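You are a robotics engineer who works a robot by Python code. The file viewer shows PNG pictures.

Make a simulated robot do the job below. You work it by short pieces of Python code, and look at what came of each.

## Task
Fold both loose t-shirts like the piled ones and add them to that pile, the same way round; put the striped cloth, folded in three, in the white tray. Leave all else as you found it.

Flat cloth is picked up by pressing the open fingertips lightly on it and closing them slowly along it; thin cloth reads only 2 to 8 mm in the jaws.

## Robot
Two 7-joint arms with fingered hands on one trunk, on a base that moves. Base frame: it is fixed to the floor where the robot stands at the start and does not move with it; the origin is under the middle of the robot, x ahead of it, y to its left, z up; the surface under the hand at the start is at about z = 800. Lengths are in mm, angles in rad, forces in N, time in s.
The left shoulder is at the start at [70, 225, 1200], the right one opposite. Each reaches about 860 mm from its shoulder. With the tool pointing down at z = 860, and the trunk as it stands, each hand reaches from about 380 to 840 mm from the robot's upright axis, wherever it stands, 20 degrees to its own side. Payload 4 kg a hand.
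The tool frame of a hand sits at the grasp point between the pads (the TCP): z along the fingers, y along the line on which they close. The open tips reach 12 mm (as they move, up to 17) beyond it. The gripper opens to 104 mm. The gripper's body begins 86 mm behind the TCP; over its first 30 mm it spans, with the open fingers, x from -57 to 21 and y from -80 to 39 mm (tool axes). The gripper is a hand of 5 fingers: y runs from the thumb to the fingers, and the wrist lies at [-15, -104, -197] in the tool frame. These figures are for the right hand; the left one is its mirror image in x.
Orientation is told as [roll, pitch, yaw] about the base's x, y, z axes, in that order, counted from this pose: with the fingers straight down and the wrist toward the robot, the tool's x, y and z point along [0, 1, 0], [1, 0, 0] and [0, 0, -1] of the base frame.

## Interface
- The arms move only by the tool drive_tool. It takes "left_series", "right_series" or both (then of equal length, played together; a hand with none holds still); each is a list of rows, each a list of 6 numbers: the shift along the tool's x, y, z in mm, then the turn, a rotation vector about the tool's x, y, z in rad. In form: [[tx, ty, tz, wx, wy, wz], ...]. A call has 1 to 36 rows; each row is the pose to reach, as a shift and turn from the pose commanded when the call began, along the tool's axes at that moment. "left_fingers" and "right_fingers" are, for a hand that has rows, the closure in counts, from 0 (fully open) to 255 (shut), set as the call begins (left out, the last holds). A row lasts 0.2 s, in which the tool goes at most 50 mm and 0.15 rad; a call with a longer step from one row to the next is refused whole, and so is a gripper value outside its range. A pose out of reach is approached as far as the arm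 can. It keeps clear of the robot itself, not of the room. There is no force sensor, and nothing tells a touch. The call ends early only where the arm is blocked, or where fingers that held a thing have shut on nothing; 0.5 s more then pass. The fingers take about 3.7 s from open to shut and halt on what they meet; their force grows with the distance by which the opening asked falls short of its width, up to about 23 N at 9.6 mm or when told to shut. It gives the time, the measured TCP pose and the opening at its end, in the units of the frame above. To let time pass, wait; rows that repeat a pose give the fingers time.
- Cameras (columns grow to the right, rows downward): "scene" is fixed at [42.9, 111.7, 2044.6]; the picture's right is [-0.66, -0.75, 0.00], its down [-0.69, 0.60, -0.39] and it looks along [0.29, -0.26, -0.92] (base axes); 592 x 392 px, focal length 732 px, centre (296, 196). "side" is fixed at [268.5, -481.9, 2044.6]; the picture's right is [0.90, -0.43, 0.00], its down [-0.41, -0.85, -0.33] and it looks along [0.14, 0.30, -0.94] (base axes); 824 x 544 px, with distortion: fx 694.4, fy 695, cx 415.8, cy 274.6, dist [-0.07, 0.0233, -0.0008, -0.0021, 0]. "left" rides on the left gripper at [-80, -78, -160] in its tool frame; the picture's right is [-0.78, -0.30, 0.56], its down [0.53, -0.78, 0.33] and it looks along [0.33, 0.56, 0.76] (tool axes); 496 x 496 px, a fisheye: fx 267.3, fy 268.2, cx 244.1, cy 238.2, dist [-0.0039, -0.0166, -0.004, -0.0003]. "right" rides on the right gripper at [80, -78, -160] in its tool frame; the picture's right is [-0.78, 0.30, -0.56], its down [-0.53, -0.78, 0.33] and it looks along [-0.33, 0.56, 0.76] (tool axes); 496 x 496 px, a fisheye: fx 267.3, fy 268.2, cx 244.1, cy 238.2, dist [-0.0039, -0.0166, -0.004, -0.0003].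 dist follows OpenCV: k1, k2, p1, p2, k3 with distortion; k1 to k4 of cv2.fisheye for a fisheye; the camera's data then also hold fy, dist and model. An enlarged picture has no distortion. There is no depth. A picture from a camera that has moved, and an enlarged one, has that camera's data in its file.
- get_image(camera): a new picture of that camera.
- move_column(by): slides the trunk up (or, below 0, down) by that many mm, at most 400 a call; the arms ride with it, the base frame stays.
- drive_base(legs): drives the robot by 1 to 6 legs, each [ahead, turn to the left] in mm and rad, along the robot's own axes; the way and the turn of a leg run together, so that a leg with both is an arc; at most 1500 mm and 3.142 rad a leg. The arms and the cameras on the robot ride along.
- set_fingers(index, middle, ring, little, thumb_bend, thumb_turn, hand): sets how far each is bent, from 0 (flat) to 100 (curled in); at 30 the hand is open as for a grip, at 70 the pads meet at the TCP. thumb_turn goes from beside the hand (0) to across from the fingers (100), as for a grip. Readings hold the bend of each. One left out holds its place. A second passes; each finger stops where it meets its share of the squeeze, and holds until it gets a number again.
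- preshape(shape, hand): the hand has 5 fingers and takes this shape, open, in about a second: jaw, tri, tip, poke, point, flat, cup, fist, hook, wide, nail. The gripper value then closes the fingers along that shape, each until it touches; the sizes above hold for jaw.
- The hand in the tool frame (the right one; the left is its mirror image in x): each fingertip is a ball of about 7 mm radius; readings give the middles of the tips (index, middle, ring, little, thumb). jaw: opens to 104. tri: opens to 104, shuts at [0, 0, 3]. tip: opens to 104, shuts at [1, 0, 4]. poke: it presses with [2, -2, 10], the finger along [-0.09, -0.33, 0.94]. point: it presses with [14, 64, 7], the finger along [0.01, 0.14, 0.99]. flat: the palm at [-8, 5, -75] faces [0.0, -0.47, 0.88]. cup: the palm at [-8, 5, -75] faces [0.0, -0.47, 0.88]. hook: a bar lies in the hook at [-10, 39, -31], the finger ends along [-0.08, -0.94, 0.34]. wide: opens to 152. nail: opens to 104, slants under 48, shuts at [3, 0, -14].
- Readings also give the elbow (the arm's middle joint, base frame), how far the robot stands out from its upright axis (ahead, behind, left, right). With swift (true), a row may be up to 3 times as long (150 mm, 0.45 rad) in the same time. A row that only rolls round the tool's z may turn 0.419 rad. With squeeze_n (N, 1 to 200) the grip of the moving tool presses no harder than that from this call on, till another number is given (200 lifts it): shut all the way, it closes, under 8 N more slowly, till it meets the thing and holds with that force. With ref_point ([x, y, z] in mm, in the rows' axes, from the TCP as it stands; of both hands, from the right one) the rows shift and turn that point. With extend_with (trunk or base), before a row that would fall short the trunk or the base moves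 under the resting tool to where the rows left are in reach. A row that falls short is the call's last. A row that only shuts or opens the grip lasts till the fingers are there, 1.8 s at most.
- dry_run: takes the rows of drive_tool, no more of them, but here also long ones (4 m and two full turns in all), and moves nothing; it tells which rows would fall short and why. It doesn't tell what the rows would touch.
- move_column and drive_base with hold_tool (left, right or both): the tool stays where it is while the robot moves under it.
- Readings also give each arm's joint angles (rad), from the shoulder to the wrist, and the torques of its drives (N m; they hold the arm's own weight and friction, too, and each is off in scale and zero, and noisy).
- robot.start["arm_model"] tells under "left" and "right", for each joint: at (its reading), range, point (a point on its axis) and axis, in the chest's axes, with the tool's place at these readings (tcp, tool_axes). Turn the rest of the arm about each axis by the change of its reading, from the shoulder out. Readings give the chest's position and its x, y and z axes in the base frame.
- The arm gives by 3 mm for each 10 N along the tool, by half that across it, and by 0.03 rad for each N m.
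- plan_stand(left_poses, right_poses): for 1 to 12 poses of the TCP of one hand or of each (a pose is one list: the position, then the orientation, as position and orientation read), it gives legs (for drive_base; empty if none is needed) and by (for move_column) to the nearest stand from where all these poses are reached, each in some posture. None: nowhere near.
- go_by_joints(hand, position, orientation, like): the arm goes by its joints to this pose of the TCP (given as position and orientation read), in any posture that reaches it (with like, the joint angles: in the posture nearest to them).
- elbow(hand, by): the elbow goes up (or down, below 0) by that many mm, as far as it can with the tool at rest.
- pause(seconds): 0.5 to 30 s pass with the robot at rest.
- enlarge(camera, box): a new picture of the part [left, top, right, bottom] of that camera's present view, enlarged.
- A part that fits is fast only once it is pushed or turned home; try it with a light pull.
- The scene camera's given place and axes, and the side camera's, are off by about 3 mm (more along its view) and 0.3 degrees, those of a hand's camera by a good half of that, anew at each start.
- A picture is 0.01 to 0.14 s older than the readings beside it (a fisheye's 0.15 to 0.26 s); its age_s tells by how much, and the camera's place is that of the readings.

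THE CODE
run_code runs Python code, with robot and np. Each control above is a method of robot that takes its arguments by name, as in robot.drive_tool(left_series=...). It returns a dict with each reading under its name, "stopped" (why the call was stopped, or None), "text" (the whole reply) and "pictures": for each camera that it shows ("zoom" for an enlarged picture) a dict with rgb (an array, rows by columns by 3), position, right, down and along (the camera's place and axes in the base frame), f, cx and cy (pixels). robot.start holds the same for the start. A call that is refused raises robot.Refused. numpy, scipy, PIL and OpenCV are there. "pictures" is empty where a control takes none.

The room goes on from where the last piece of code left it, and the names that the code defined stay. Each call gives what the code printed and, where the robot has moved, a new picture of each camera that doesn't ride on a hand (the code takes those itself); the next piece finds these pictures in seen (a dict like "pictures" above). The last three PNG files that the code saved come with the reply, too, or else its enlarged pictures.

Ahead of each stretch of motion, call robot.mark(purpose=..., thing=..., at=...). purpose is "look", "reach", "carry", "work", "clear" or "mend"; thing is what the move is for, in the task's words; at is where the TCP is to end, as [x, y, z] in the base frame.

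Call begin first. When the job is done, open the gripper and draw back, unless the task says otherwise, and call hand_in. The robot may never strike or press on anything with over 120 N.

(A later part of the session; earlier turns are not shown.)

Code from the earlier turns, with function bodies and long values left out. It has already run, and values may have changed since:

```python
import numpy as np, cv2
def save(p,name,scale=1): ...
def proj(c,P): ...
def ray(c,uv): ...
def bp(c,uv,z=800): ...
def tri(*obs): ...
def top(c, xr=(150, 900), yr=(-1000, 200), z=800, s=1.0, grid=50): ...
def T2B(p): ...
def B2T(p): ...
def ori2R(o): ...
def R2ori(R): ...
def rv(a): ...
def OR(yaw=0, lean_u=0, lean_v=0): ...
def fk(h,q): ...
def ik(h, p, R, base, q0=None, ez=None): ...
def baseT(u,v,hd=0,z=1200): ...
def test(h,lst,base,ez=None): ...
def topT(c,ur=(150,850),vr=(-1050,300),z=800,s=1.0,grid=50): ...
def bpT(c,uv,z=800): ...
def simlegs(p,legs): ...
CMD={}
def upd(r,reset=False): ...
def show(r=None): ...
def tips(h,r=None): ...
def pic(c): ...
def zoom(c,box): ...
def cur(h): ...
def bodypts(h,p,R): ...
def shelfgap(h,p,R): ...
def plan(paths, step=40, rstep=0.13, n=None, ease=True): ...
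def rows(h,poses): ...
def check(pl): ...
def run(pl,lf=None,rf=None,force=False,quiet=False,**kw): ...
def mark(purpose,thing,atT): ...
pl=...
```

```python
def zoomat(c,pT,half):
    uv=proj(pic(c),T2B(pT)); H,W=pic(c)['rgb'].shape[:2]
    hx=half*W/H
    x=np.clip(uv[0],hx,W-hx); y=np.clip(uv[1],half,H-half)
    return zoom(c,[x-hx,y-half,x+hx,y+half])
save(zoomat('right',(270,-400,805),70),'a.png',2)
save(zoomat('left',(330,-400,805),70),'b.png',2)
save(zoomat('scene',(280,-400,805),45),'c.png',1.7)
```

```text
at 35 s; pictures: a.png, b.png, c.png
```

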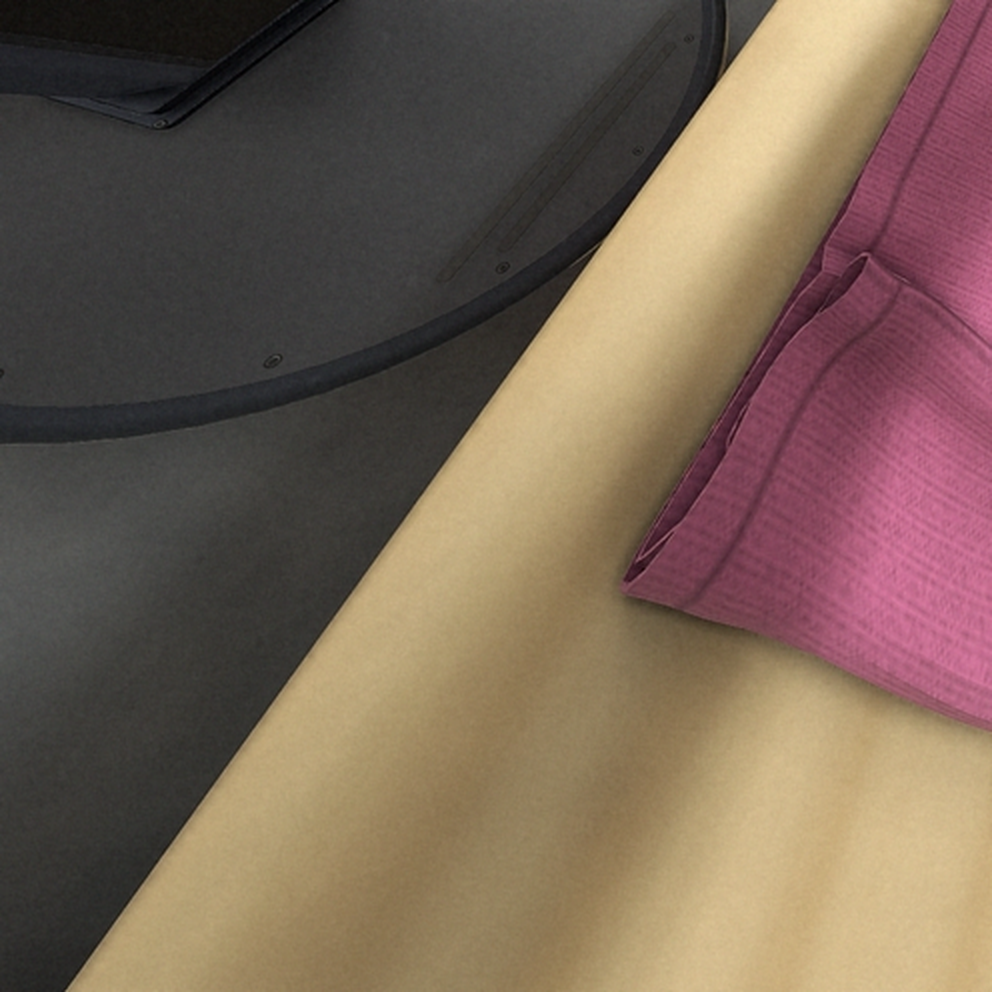

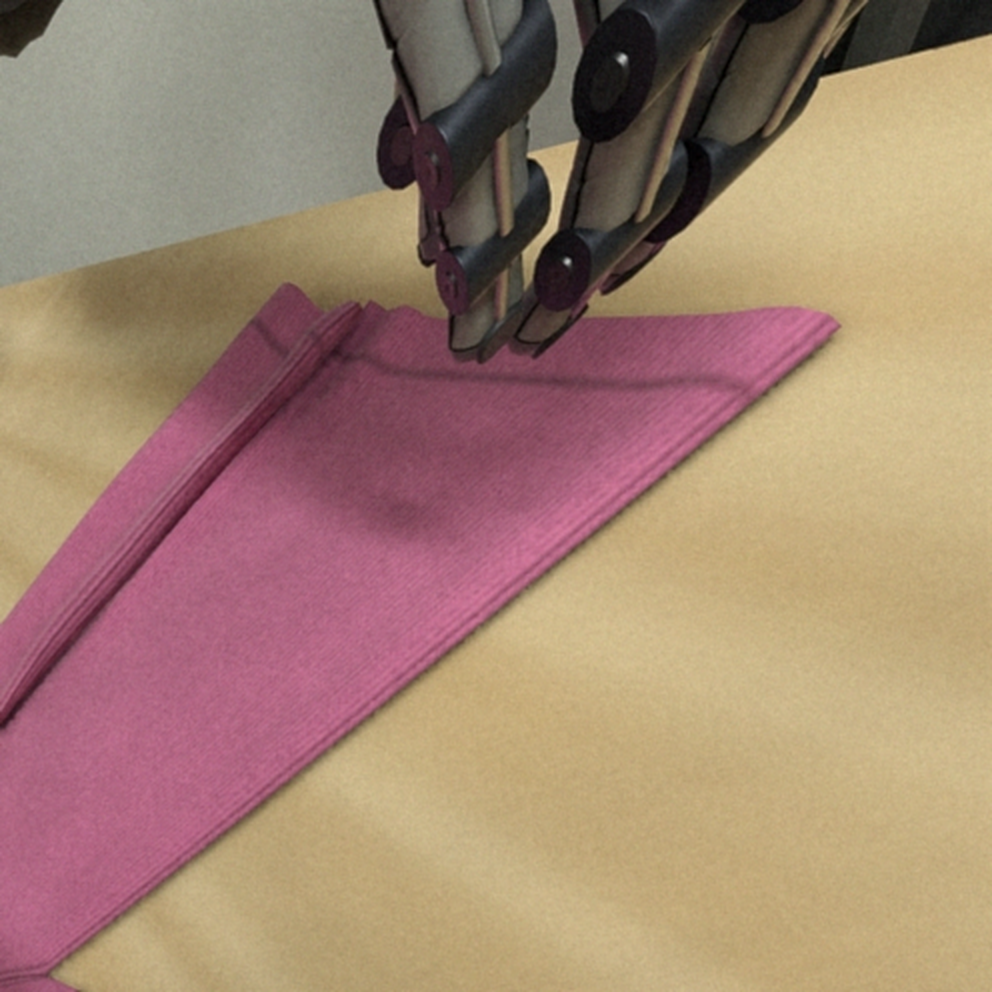

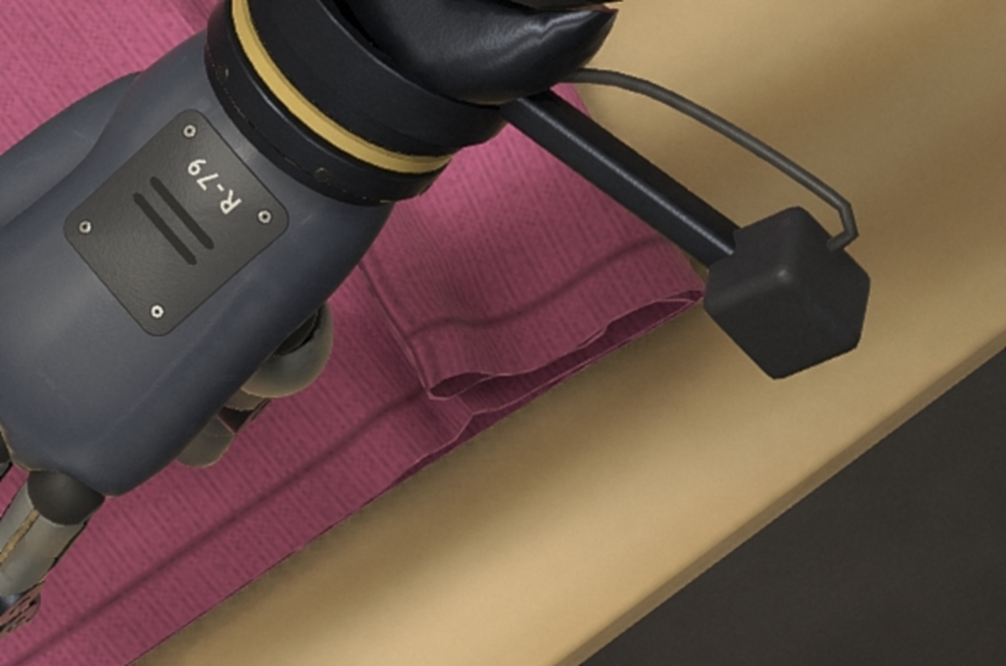

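```python
pl=plan({'left':[((588,-159,826),OR(-90,4,-2)),((588,-159,811.5),OR(-90,3,-2.5))],'right':[((280,-235,828),OR(90,0,0)),((280,-235,811.5),OR(90,0,0))]},step=14)
if check(pl):
    run(pl,lf=177,rf=177)
    for h in('left','right'): print(np.round(tips(h),1))
    save(zoom('left',[170,190,350,370]),'a.png',1.3)
    save(zoom('right',[150,190,330,370]),'b.png',1.3)
```

```text
left 7 rows; shelf gap 45
right 7 rows; shelf gap 220
hand gap 178
every row is in reach
NOTE ["left joints allow a turn about the tool's z of: [0.0, -3.491]", "right joints allow a turn about the tool's z of: [1.222, -1.571]"]
t 36.6 stopped None base [ -71. -387.] -0.015 chest z 1200.2
left [ 587.8 -159.8  813.2] dev [-0.2 -0.8  1.7] w 33.4 el [ 290.  -55. 1071.] q [ 1.1   0.39 -0.92  0.5   1.68 -1.38 -1.7 ]
right [ 280.1 -234.6  812.9] dev [0.1 0.4 1.4] w 32.8 el [ 197. -625.  937.] q [ 0.63  0.09 -1.18  1.73  0.82 -1.24 -0.29]
[[ 582.1 -183.   809.6]
 [ 599.3 -182.6  810.4]
 [ 616.  -183.9  815.7]
 [ 629.6 -185.5  828.5]
 [ 588.3 -136.4  809. ]]
[[ 274.1 -212.   809. ]
 [ 291.  -210.9  809.9]
 [ 306.7 -210.9  812.2]
 [ 323.4 -208.1  825.3]
 [ 280.1 -258.9  810. ]]
at 37 s; pictures: scene, side, a.png, b.png
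```

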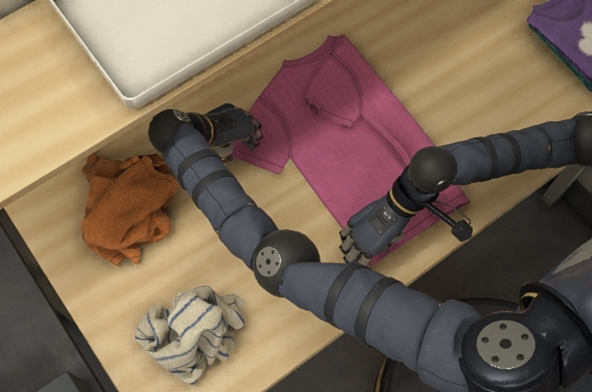

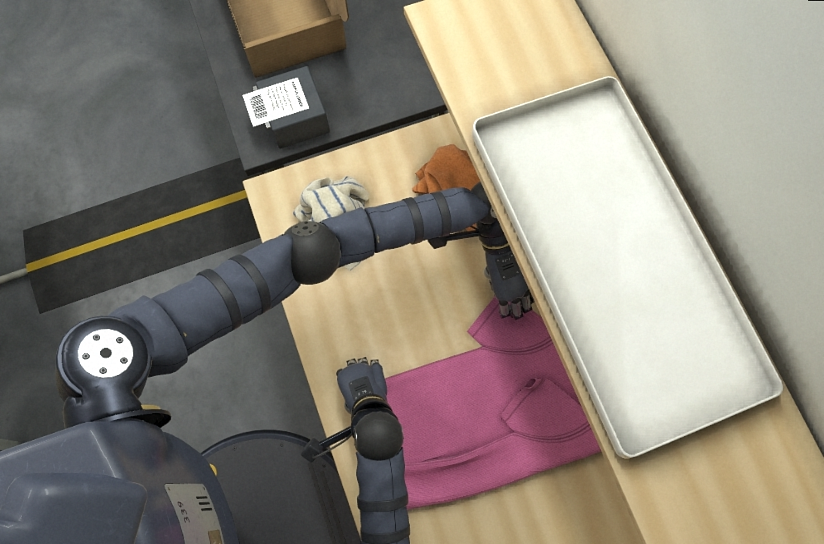

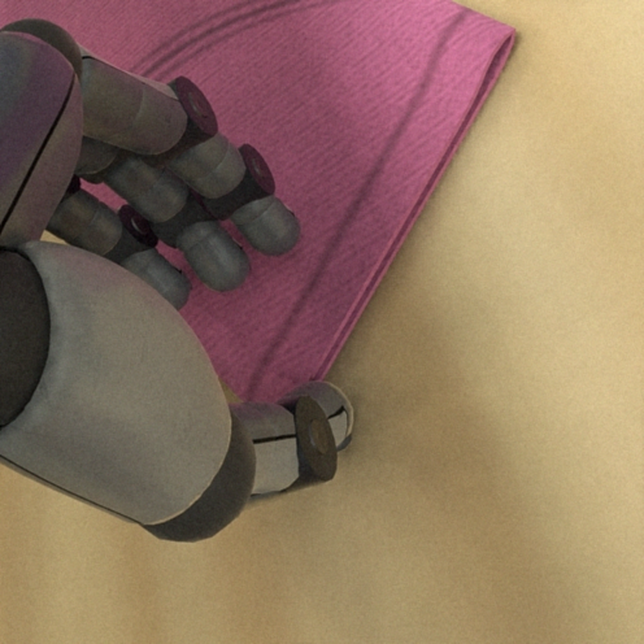

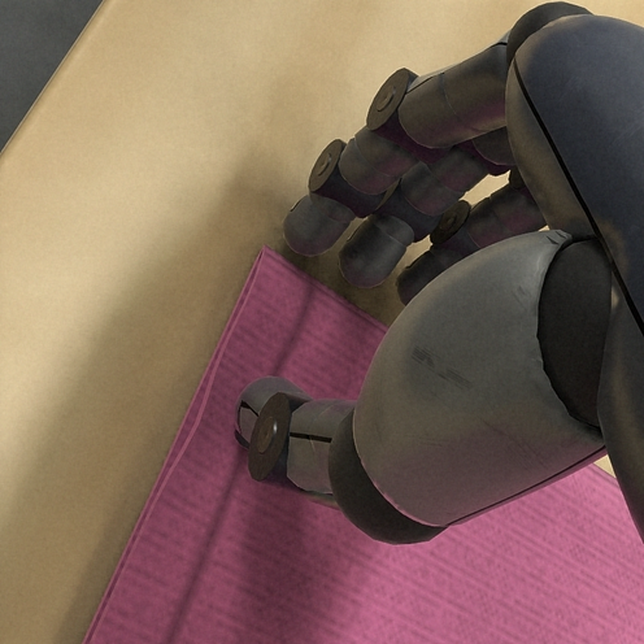

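```python
def pinch(d,n=4,hold=2):
    # d: {hand:(du,dv,dz)} shift of the TCP while the fingers shut
    pl={}
    for h,s in d.items():
        p,R=cur(h); pl[h]=[(p+np.array(s)*min(1,(i+1)/n),R) for i in range(n+hold)]
    return run(pl,lf=255 if 'left' in d else None,rf=255 if 'right' in d else None)
pinch({'left':(0,-14,-0.5),'right':(0,-14,-0.5)})
save(zoom('left',[170,190,350,370]),'a.png',1.3)
save(zoom('right',[150,190,330,370]),'b.png',1.3)
mark('work','pink t-shirt',(587,-416,825))
pl=plan({'left':[((587,-186,850),OR(-90,12,0)),((587,-232,885),OR(-90,22,0)),((587,-294,900),OR(-90,25,0))],
         'right':[((280,-252,826),OR(90)),((280,-263,837),OR(90)),((280,-277,841),OR(90))]},step=22)
if check(pl):
    r=run(pl)
    save(pic('left'),'c.png',1.5)
```

```text
NOTE ["left joints allow a turn about the tool's z of: [0.0, -3.491]", "right joints allow a turn about the tool's z of: [1.222, -1.745]"]
t 38.3 stopped None base [ -71. -387.] -0.015 chest z 1200.2
left [ 588.3 -174.   813.7] dev [ 0.3 -1.   2.7] w 0.0 el [ 289.  -58. 1069.] q [ 1.1   0.38 -0.92  0.52  1.67 -1.36 -1.66]
right [ 279.4 -248.4  814.2] dev [-0.6  0.6  3.2] w 0.0 el [ 196. -638.  937.] q [ 0.62  0.13 -1.17  1.77  0.83 -1.24 -0.3 ]
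left 9 rows; shelf gap 18
right 9 rows; shelf gap 233
hand gap 118
every row is in reach
NOTE ["left joints allow a turn about the tool's z of: [2.269, -1.92]", "right joints allow a turn about the tool's z of: [1.396, -2.443]"]
t 40.9 stopped None base [ -71. -387.] -0.015 chest z 1199.7
left [ 587.1 -294.7  900.9] dev [ 0.1 -0.7  0.9] w 0.0 el [ 264.  -12. 1061.] q [ 1.04  0.54 -1.04  1.34  1.4  -0.98 -1.13]
right [ 280.3 -277.3  840.6] dev [ 0.3 -0.3 -0.4] w 0.0 el [ 200. -663.  943.] q [ 0.64  0.2  -1.13  1.88  0.88 -1.31 -0.27]
at 41 s; pictures: scene, side, a.png, b.png, c.png
```

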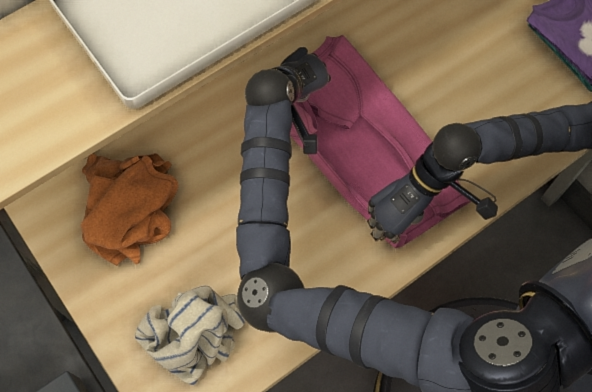

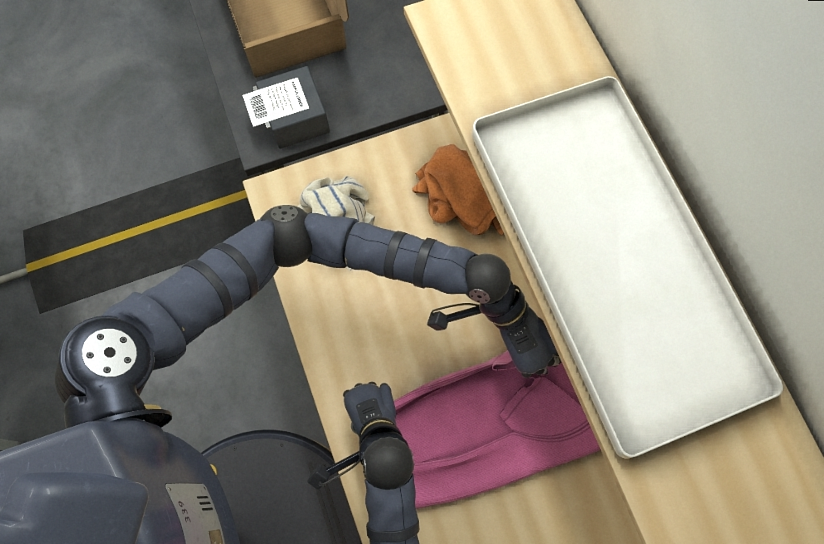

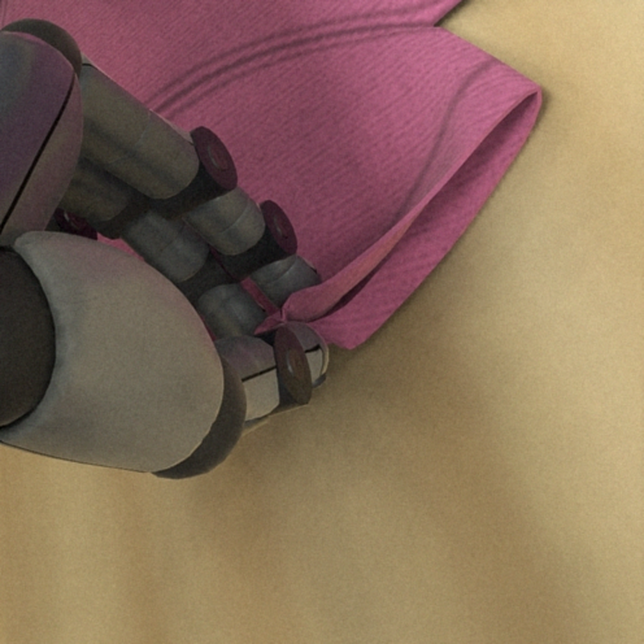

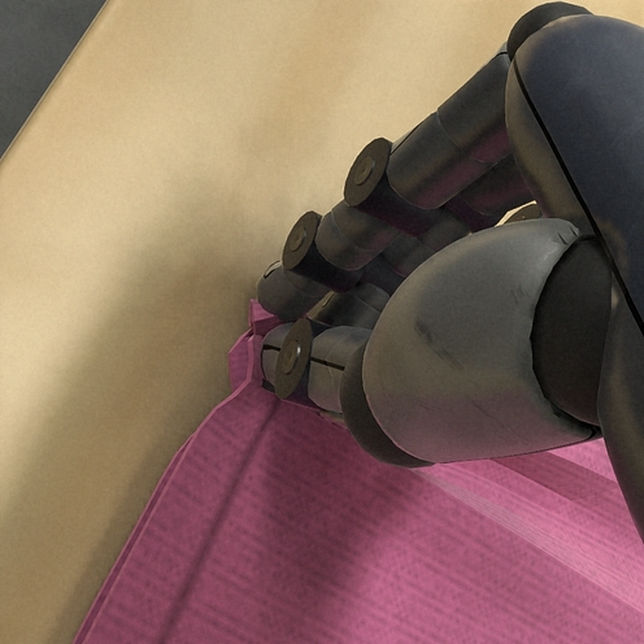

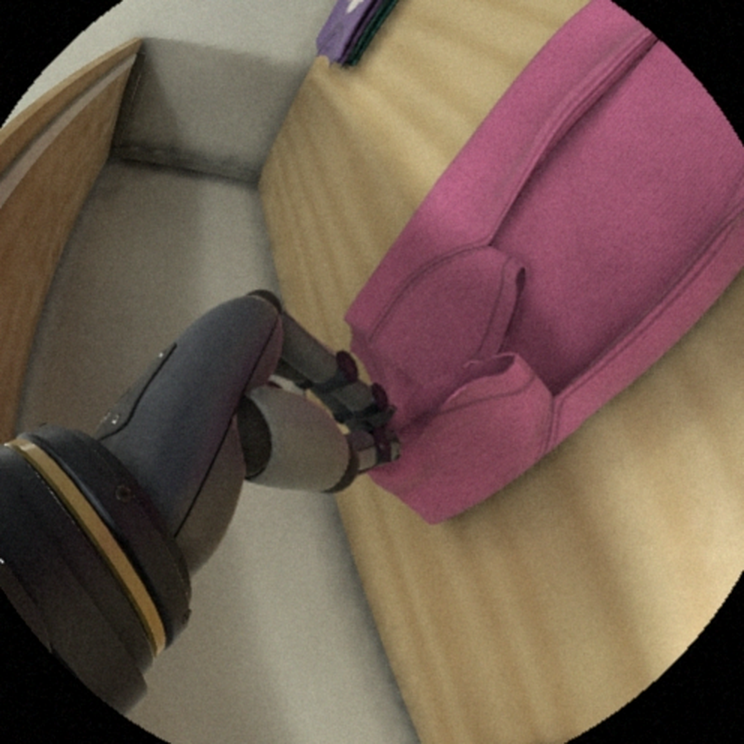

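```python
pl=plan({'left':[((586,-350,887),OR(-90,25,5)),((585,-395,856),OR(-90,22,10)),((584,-416,828),OR(-90,20,12))],
         'right':[((279,-290,838),OR(90,0,5)),((278,-301,829),OR(90,0,10)),((277,-308,821),OR(90,0,12))]},step=22)
if check(pl):
    r=run(pl)
    save(topT(pic('left'),(200,750),(-600,-150),805,1.6),'a.png')
    save(topT(pic('right'),(200,500),(-500,-200),805,2.4),'b.png')
    save(topT(zoom('side',[330,300,700,544]),(200,750),(-600,-150),805,1.6),'c.png')
```

```text
left 9 rows; shelf gap 18
right 9 rows; shelf gap 234
hand gap 89
every row is in reach
NOTE ["left joints allow a turn about the tool's z of: [0.524, -1.571]", "right joints allow a turn about the tool's z of: [1.571, -1.92]"]
t 46.4 stopped None base [ -71. -387.] -0.015 chest z 1199.8
left [ 583.9 -416.5  828. ] dev [-0.1 -0.5  0. ] w 0.0 el [ 301. -143. 1055.] q [ 1.09  0.13 -1.21  1.    1.12 -1.   -0.92]
right [ 277.2 -307.6  821.6] dev [0.2 0.4 0.6] w 0.0 el [ 153. -723.  930.] q [ 0.5   0.39 -1.05  1.94  1.02 -1.04 -0.49]
at 47 s; pictures: scene, side, a.png, b.png, c.png
```

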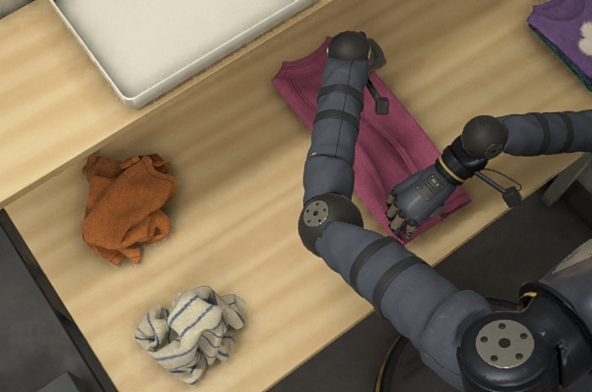

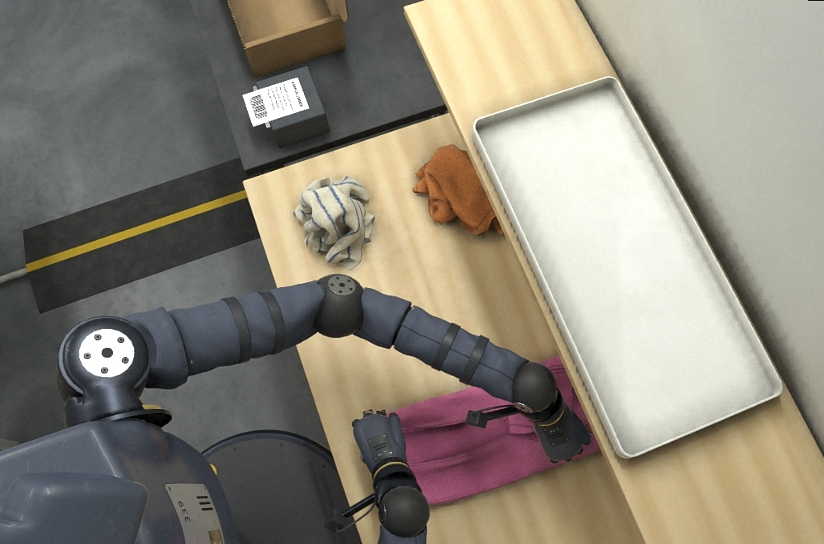

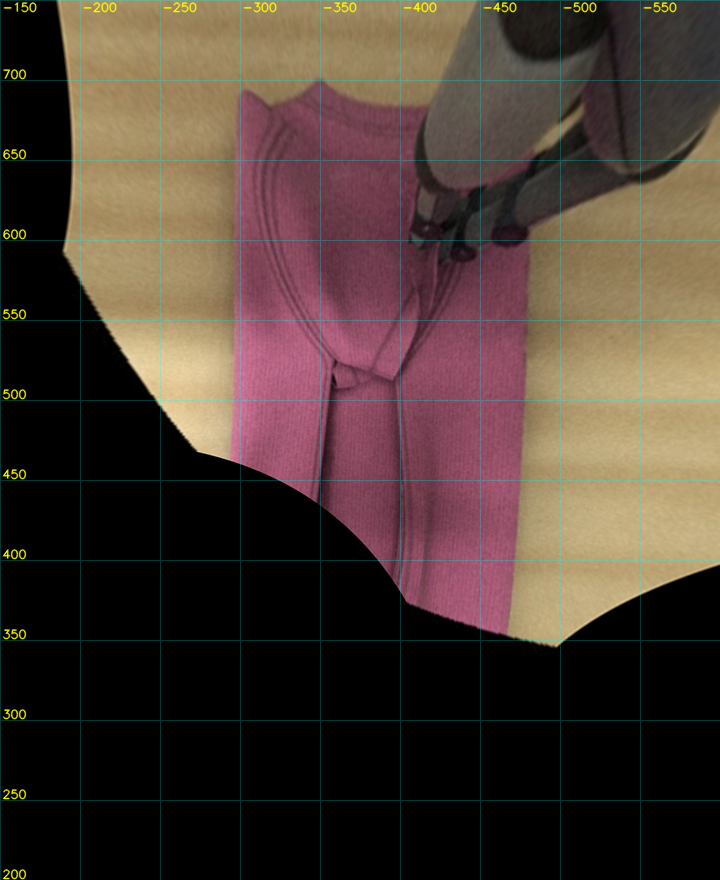

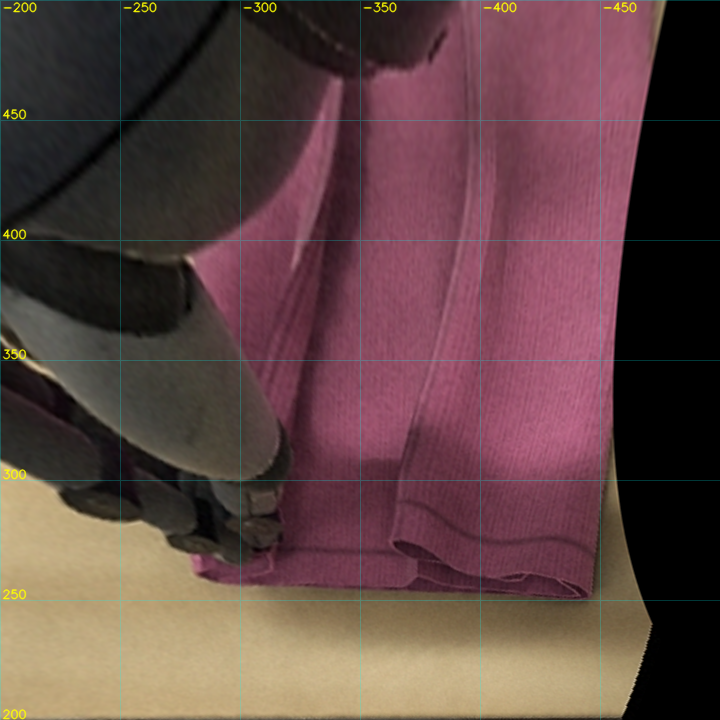

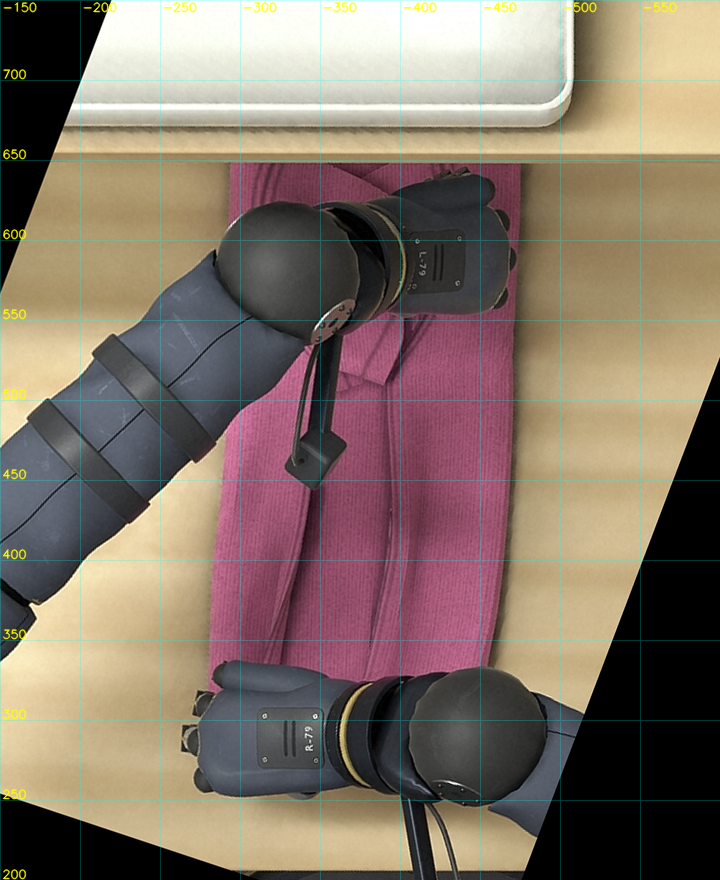

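```python
run(plan({'left':[((583,-433,827),OR(-90,20,12))],'right':[((277,-317,821),OR(90,0,12))]},n=3),quiet=True)
mark('clear','pink t-shirt',(583,-450,828))
run(plan({'left':[((583,-448,829),OR(-90,15,0))],'right':[((277,-332,825),OR(90,0,0))]},n=5),lf=150,rf=150,quiet=True)
pl=plan({'left':[((575,-445,850),OR(-90,17,0)),((500,-330,890),OR(-75,10,0)),((420,-260,890),OR(-55,0,0))],'right':[((278,-338,850),OR(90,0,0)),((290,-420,880),OR(75,0,0)),((310,-480,880),OR(55,0,0))]})
if check(pl):
    r=run(pl)
    save(topT(zoom('scene',[230,10,500,280]),(200,750),(-600,-150),805,1.6),'a.png')
    save(topT(zoom('side',[330,300,700,544]),(200,750),(-600,-150),805,1.6),'b.png')
    save(pic('right'),'c.png',1.5)
```

```text
NOTE ["left joints allow a turn about the tool's z of: [0.524, -1.571]", "right joints allow a turn about the tool's z of: [1.745, -1.745]"]
NOTE ["left joints allow a turn about the tool's z of: [0.349, -1.571]", "right joints allow a turn about the tool's z of: [1.92, -1.571]"]
left 9 rows; shelf gap 42
right 9 rows; shelf gap 232
hand gap 72
every row is in reach
NOTE ["left joints allow a turn about the tool's z of: [3.142, -2.618]", "right joints allow a turn about the tool's z of: [1.571, -3.665]"]
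t 55.0 stopped None base [ -71. -387.] -0.015 chest z 1199.4
left [ 419.8 -260.2  890.1] dev [-0.2 -0.2  0.1] w 41.7 el [ 178.   74. 1046.] q [ 0.79  0.86 -0.96  1.98  1.12 -1.08 -0.01]
right [ 310.  -480.5  880. ] dev [-0.  -0.5  0. ] w 42.6 el [ 112. -829.  978.] q [ 0.43  0.75 -0.76  2.32  0.83 -1.29  0.12]
at 55 s; pictures: scene, side, a.png, b.png, c.png
```

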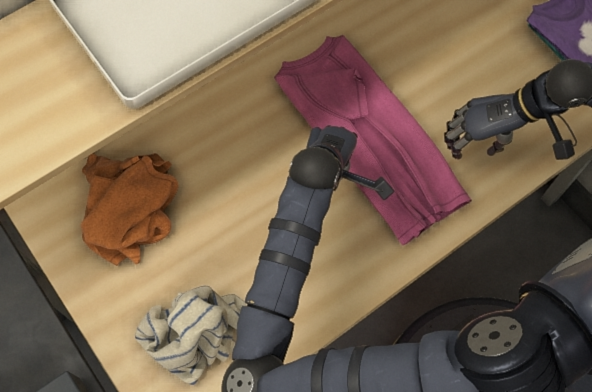

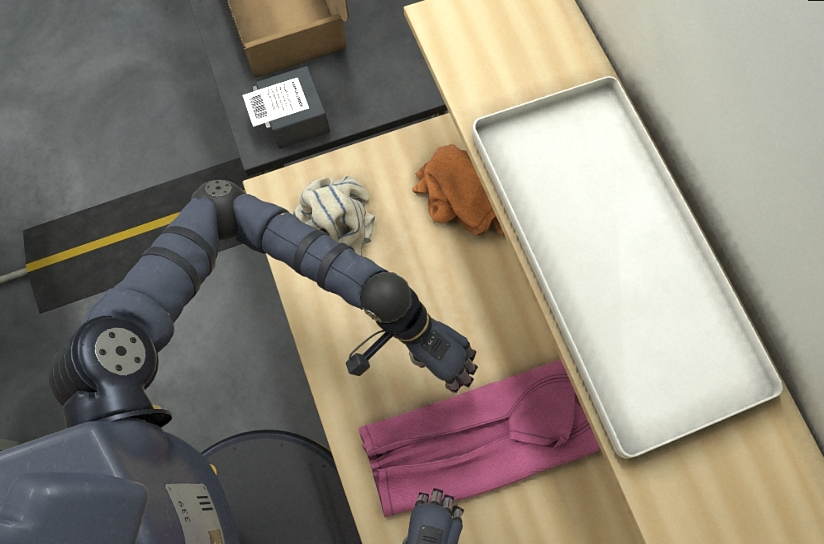

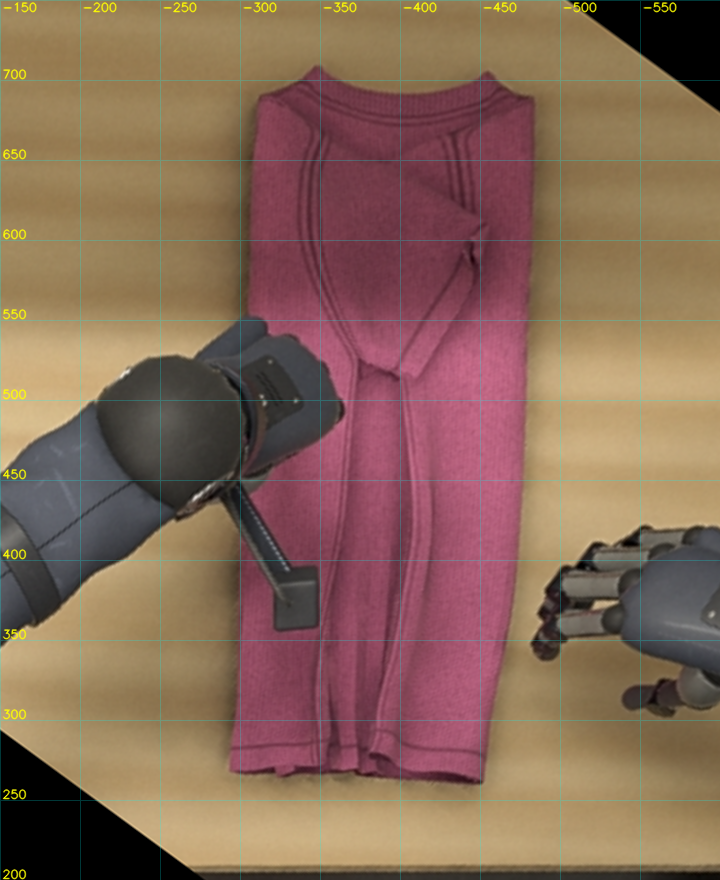

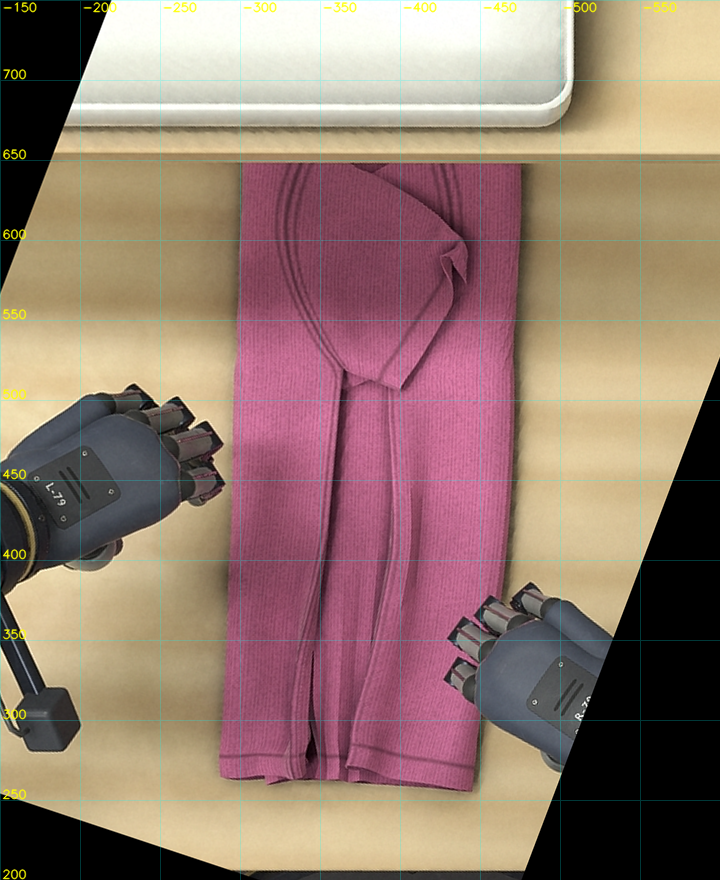

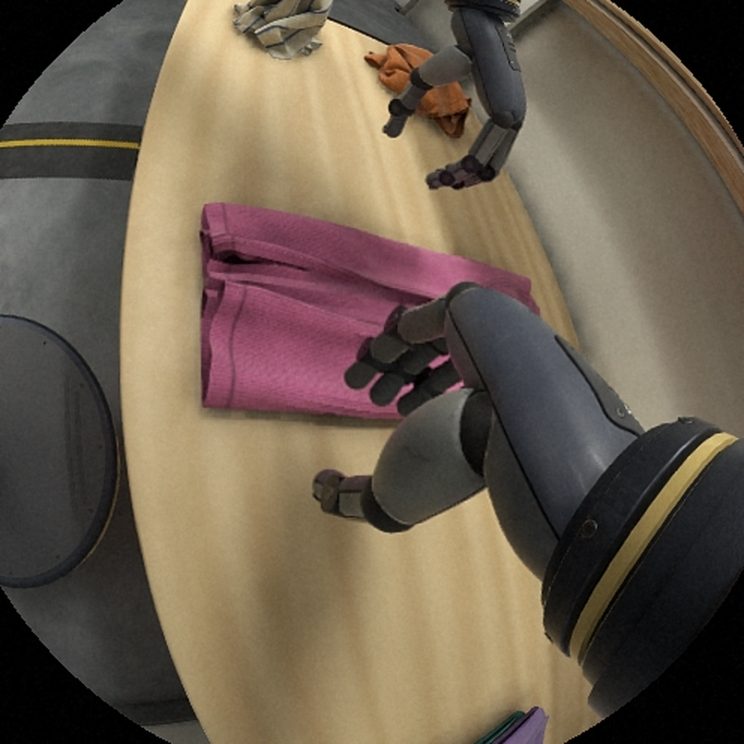

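```python
def NOTEOFF(): pass
_run=run
def run(pl,lf=None,rf=None,force=False,quiet=False,**kw):
    for h,l in pl.items():
        g=min(shelfgap(h,p,R) for p,R in l)
        assert force or g>5,('shelf',h,g)
    N=len(next(iter(pl.values()))); k=int(np.ceil(N/36)); cuts=np.linspace(0,N,k+1).round().astype(int)
    for a,b in zip(cuts[:-1],cuts[1:]):
        args={h+'_series':rows(h,l[a:b]) for h,l in pl.items()}
        if a==0:
            if lf is not None: args['left_fingers']=int(lf)
            if rf is not None: args['right_fingers']=int(rf)
        r=robot.drive_tool(**args,**kw); upd(r)
        for h,l in pl.items(): CMD[h]=(T2B(l[b-1][0]),l[b-1][1])
        extra=[x for x in r['text'].split('\n') if not x.startswith(('left_','right_','time','trunk','robot x','stands','chest','left joints','right joints'))]
        if extra: print('NOTE',extra)
        if r['stopped']:
            show(); upd(r,True); raise RuntimeError('stopped: '+str(r['stopped']))
    if not quiet: show()
    return r
def shelfgap(h,p,R):
    g=1e9
    for q,r in bodypts(h,p,R):
        du=max(556-q[0],0); dz=max(1136-q[2],q[2]-1158,0); dv=max(q[1]-260,0)
        g=min(g,np.sqrt(du*du+dz*dz+dv*dv)-r)
        if -510<q[1]<10:
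            du=max(568-q[0],0,q[0]-580); dz=max(1158-q[2],q[2]-1196,0); g=min(g,np.hypot(du,dz)-r)
        g=min(g,788-q[0]-r,q[1]+1055-r)
    return g
mark('reach','pink t-shirt',(274,-305,812))
pl=plan({'left':[((300,-295,860),OR(-35,0,-6)),((274,-305,828),OR(-30,0,-7)),((274,-305,812),OR(-30,0,-7))],
         'right':[((278,-445,855),OR(35,0,6)),((267,-432,828),OR(30,0,7)),((267,-432,812),OR(30,0,7))]},step=25)
if check(pl):
    run(pl,lf=172,rf=172)
    for h in('left','right'): print(np.round(tips(h),1))
    save(zoom('left',[170,170,370,370]),'a.png',1.3)
    save(zoom('right',[130,170,330,370]),'b.png',1.3)
```

```text
left 9 rows; shelf gap 160
right 9 rows; shelf gap 250
hand gap 50
every row is in reach
t 57.2 stopped None base [ -71. -387.] -0.015 chest z 1200.1
left [ 273.7 -305.6  813.9] dev [-0.3 -0.6  1.9] w 31.9 el [ 77.  72. 978.] q [ 0.26  0.84 -1.03  2.37  0.22 -1.11  0.83]
right [ 267.3 -431.5  814. ] dev [0.3 0.5 2. ] w 33.9 el [  34. -779.  917.] q [ 0.09  0.57 -0.87  2.34  0.17 -1.25  0.58]
[[ 290.5 -321.7  812.4]
 [ 299.6 -309.   810.5]
 [ 308.9 -293.7  812.9]
 [ 318.3 -280.4  824. ]
 [ 252.8 -293.7  810.7]]
[[ 284.4 -414.2  812.3]
 [ 293.4 -428.1  811. ]
 [ 301.5 -443.1  812.8]
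 [ 311.5 -457.6  824.1]
 [ 246.1 -442.9  809.3]]
at 58 s; pictures: scene, side, a.png, b.png
```

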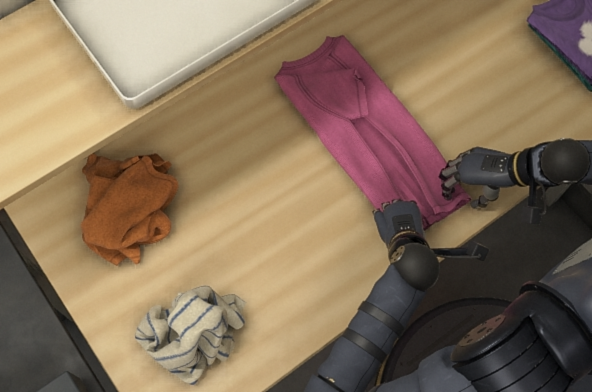

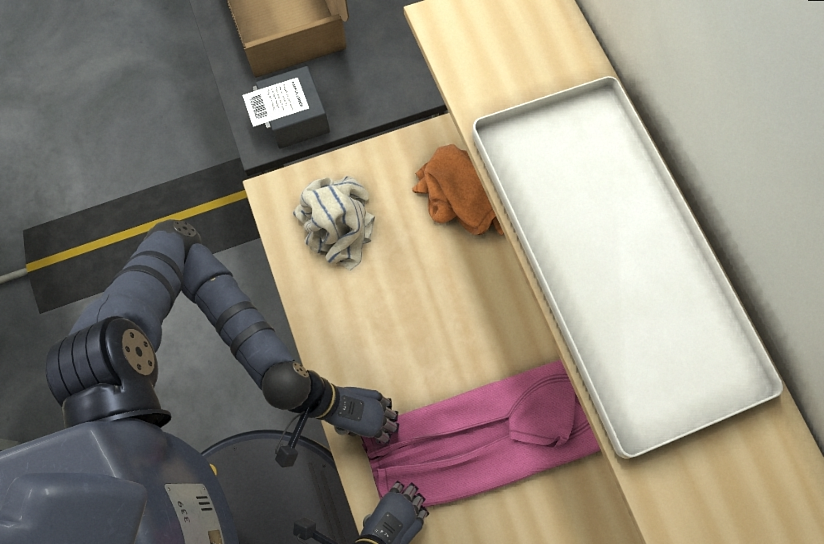

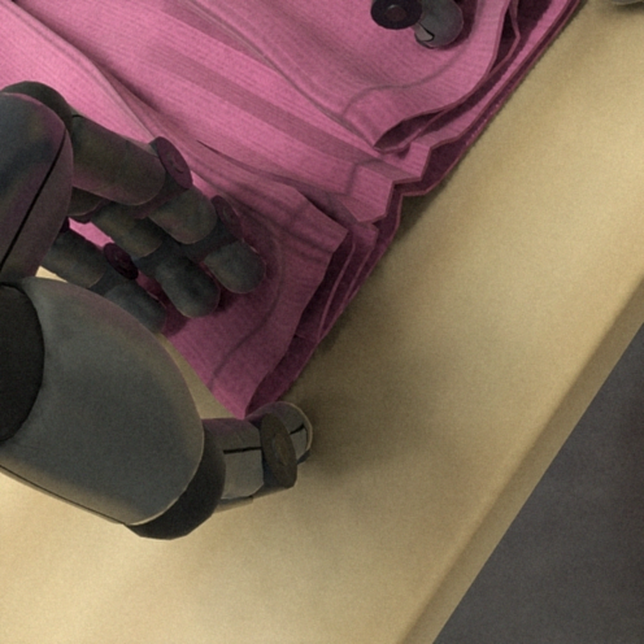

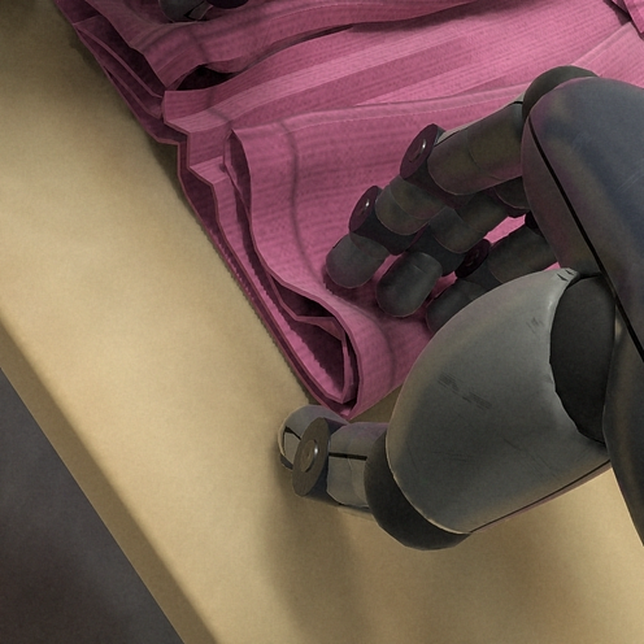

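```python
pinch({'left':(5,-1,-1),'right':(5,1,-1)})
save(zoom('left',[170,170,370,370]),'a.png',1.3)
save(zoom('right',[130,170,330,370]),'b.png',1.3)
mark('work','pink t-shirt',(285,-316,990))
pl=plan({'left':[((279,-304,840),OR(-30,0,-7)),((280,-309,920),OR(-30,0,-7)),((285,-316,990),OR(-30,0,-7))],
         'right':[((274,-437,840),OR(30,0,7)),((278,-447,920),OR(30,0,7)),((285,-454,990),OR(30,0,7))]},step=25)
if check(pl):
    r=run(pl)
    save(pic('right'),'c.png',1.5)
```

```text
t 60.0 stopped None base [ -71. -387.] -0.015 chest z 1199.9
left [ 279.6 -307.5  814. ] dev [ 0.6 -1.5  3. ] w 0.0 el [ 82.  69. 977.] q [ 0.27  0.83 -1.03  2.36  0.23 -1.11  0.82]
right [ 273.2 -429.9  815.5] dev [1.2 1.1 4.5] w 0.0 el [  39. -776.  916.] q [ 0.1   0.56 -0.86  2.33  0.18 -1.25  0.58]
left 9 rows; shelf gap 218
right 9 rows; shelf gap 218
hand gap 52
left hand would fall short: row 4, 5, 6, 7, 8, 9 (row 4: joint 4 at its end (1 is at the shoulder); short by 8.0 mm and 0.0 rad; the last pose is in reach with the trunk moved by 100.0 mm; with extend_with the robot looks for a place from which the rows are in reach)
right hand would fall short: row 5, 6, 7, 8, 9 (row 5: joint 4 at its end (1 is at the shoulder); short by 11.0 mm and 0.0 rad; the last pose is in reach with the trunk moved by 100.0 mm; with extend_with the robot looks for a place from which the rows are in reach)
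at 60 s; pictures: scene, side, a.png, b.png
```

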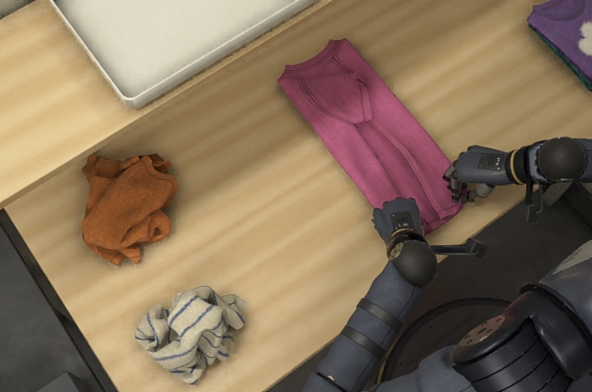

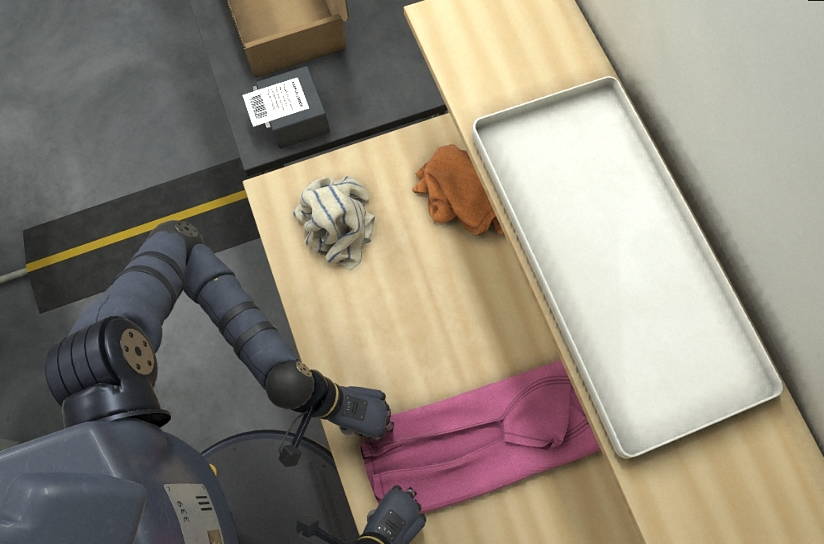

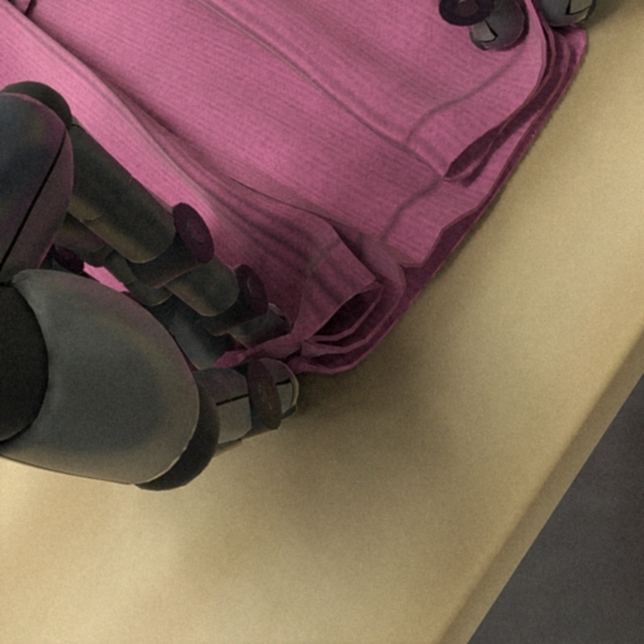

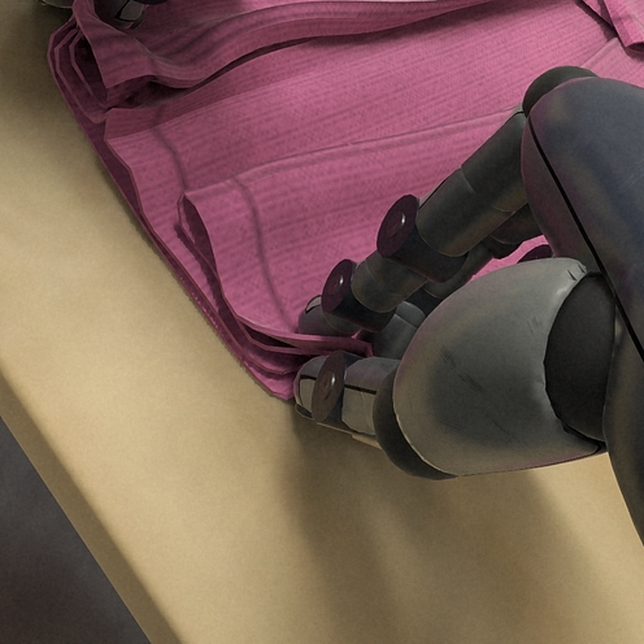

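```python
mark('work','pink t-shirt',(335,-322,1020))
pl=plan({'left':[((283,-305,845),OR(-30,0,-7)),((312,-313,930),OR(-32,0,-7)),((335,-322,1020),OR(-35,0,-7))],
         'right':[((279,-435,845),OR(30,0,7)),((311,-446,930),OR(32,0,7)),((335,-455,1020),OR(35,0,7))]},step=25)
if check(pl):
    r=run(pl)
    save(pic('right'),'c.png',1.5)
    save(topT(zoom('scene',[230,10,500,280]),(200,750),(-600,-150),805,1.6),'a.png')
    save(pic('left'),'b.png',1.5)
```

```text
left 11 rows; shelf gap 161
right 11 rows; shelf gap 161
hand gap 50
every row is in reach
t 63.2 stopped None base [ -71. -387.] -0.015 chest z 1200.1
left [ 334.1 -322.7 1019.7] dev [-0.9 -0.7 -0.3] w 0.0 el [ 218.   32. 1039.] q [ 0.87  0.68 -0.77  2.43  0.94 -1.59  0.77]
right [ 334.4 -454.8 1019.8] dev [-0.6  0.2 -0.2] w 0.0 el [ 202. -764.  989.] q [ 0.72  0.5  -0.6   2.41  0.87 -1.75  0.61]
at 63 s; pictures: scene, side, c.png, a.png, b.png
```

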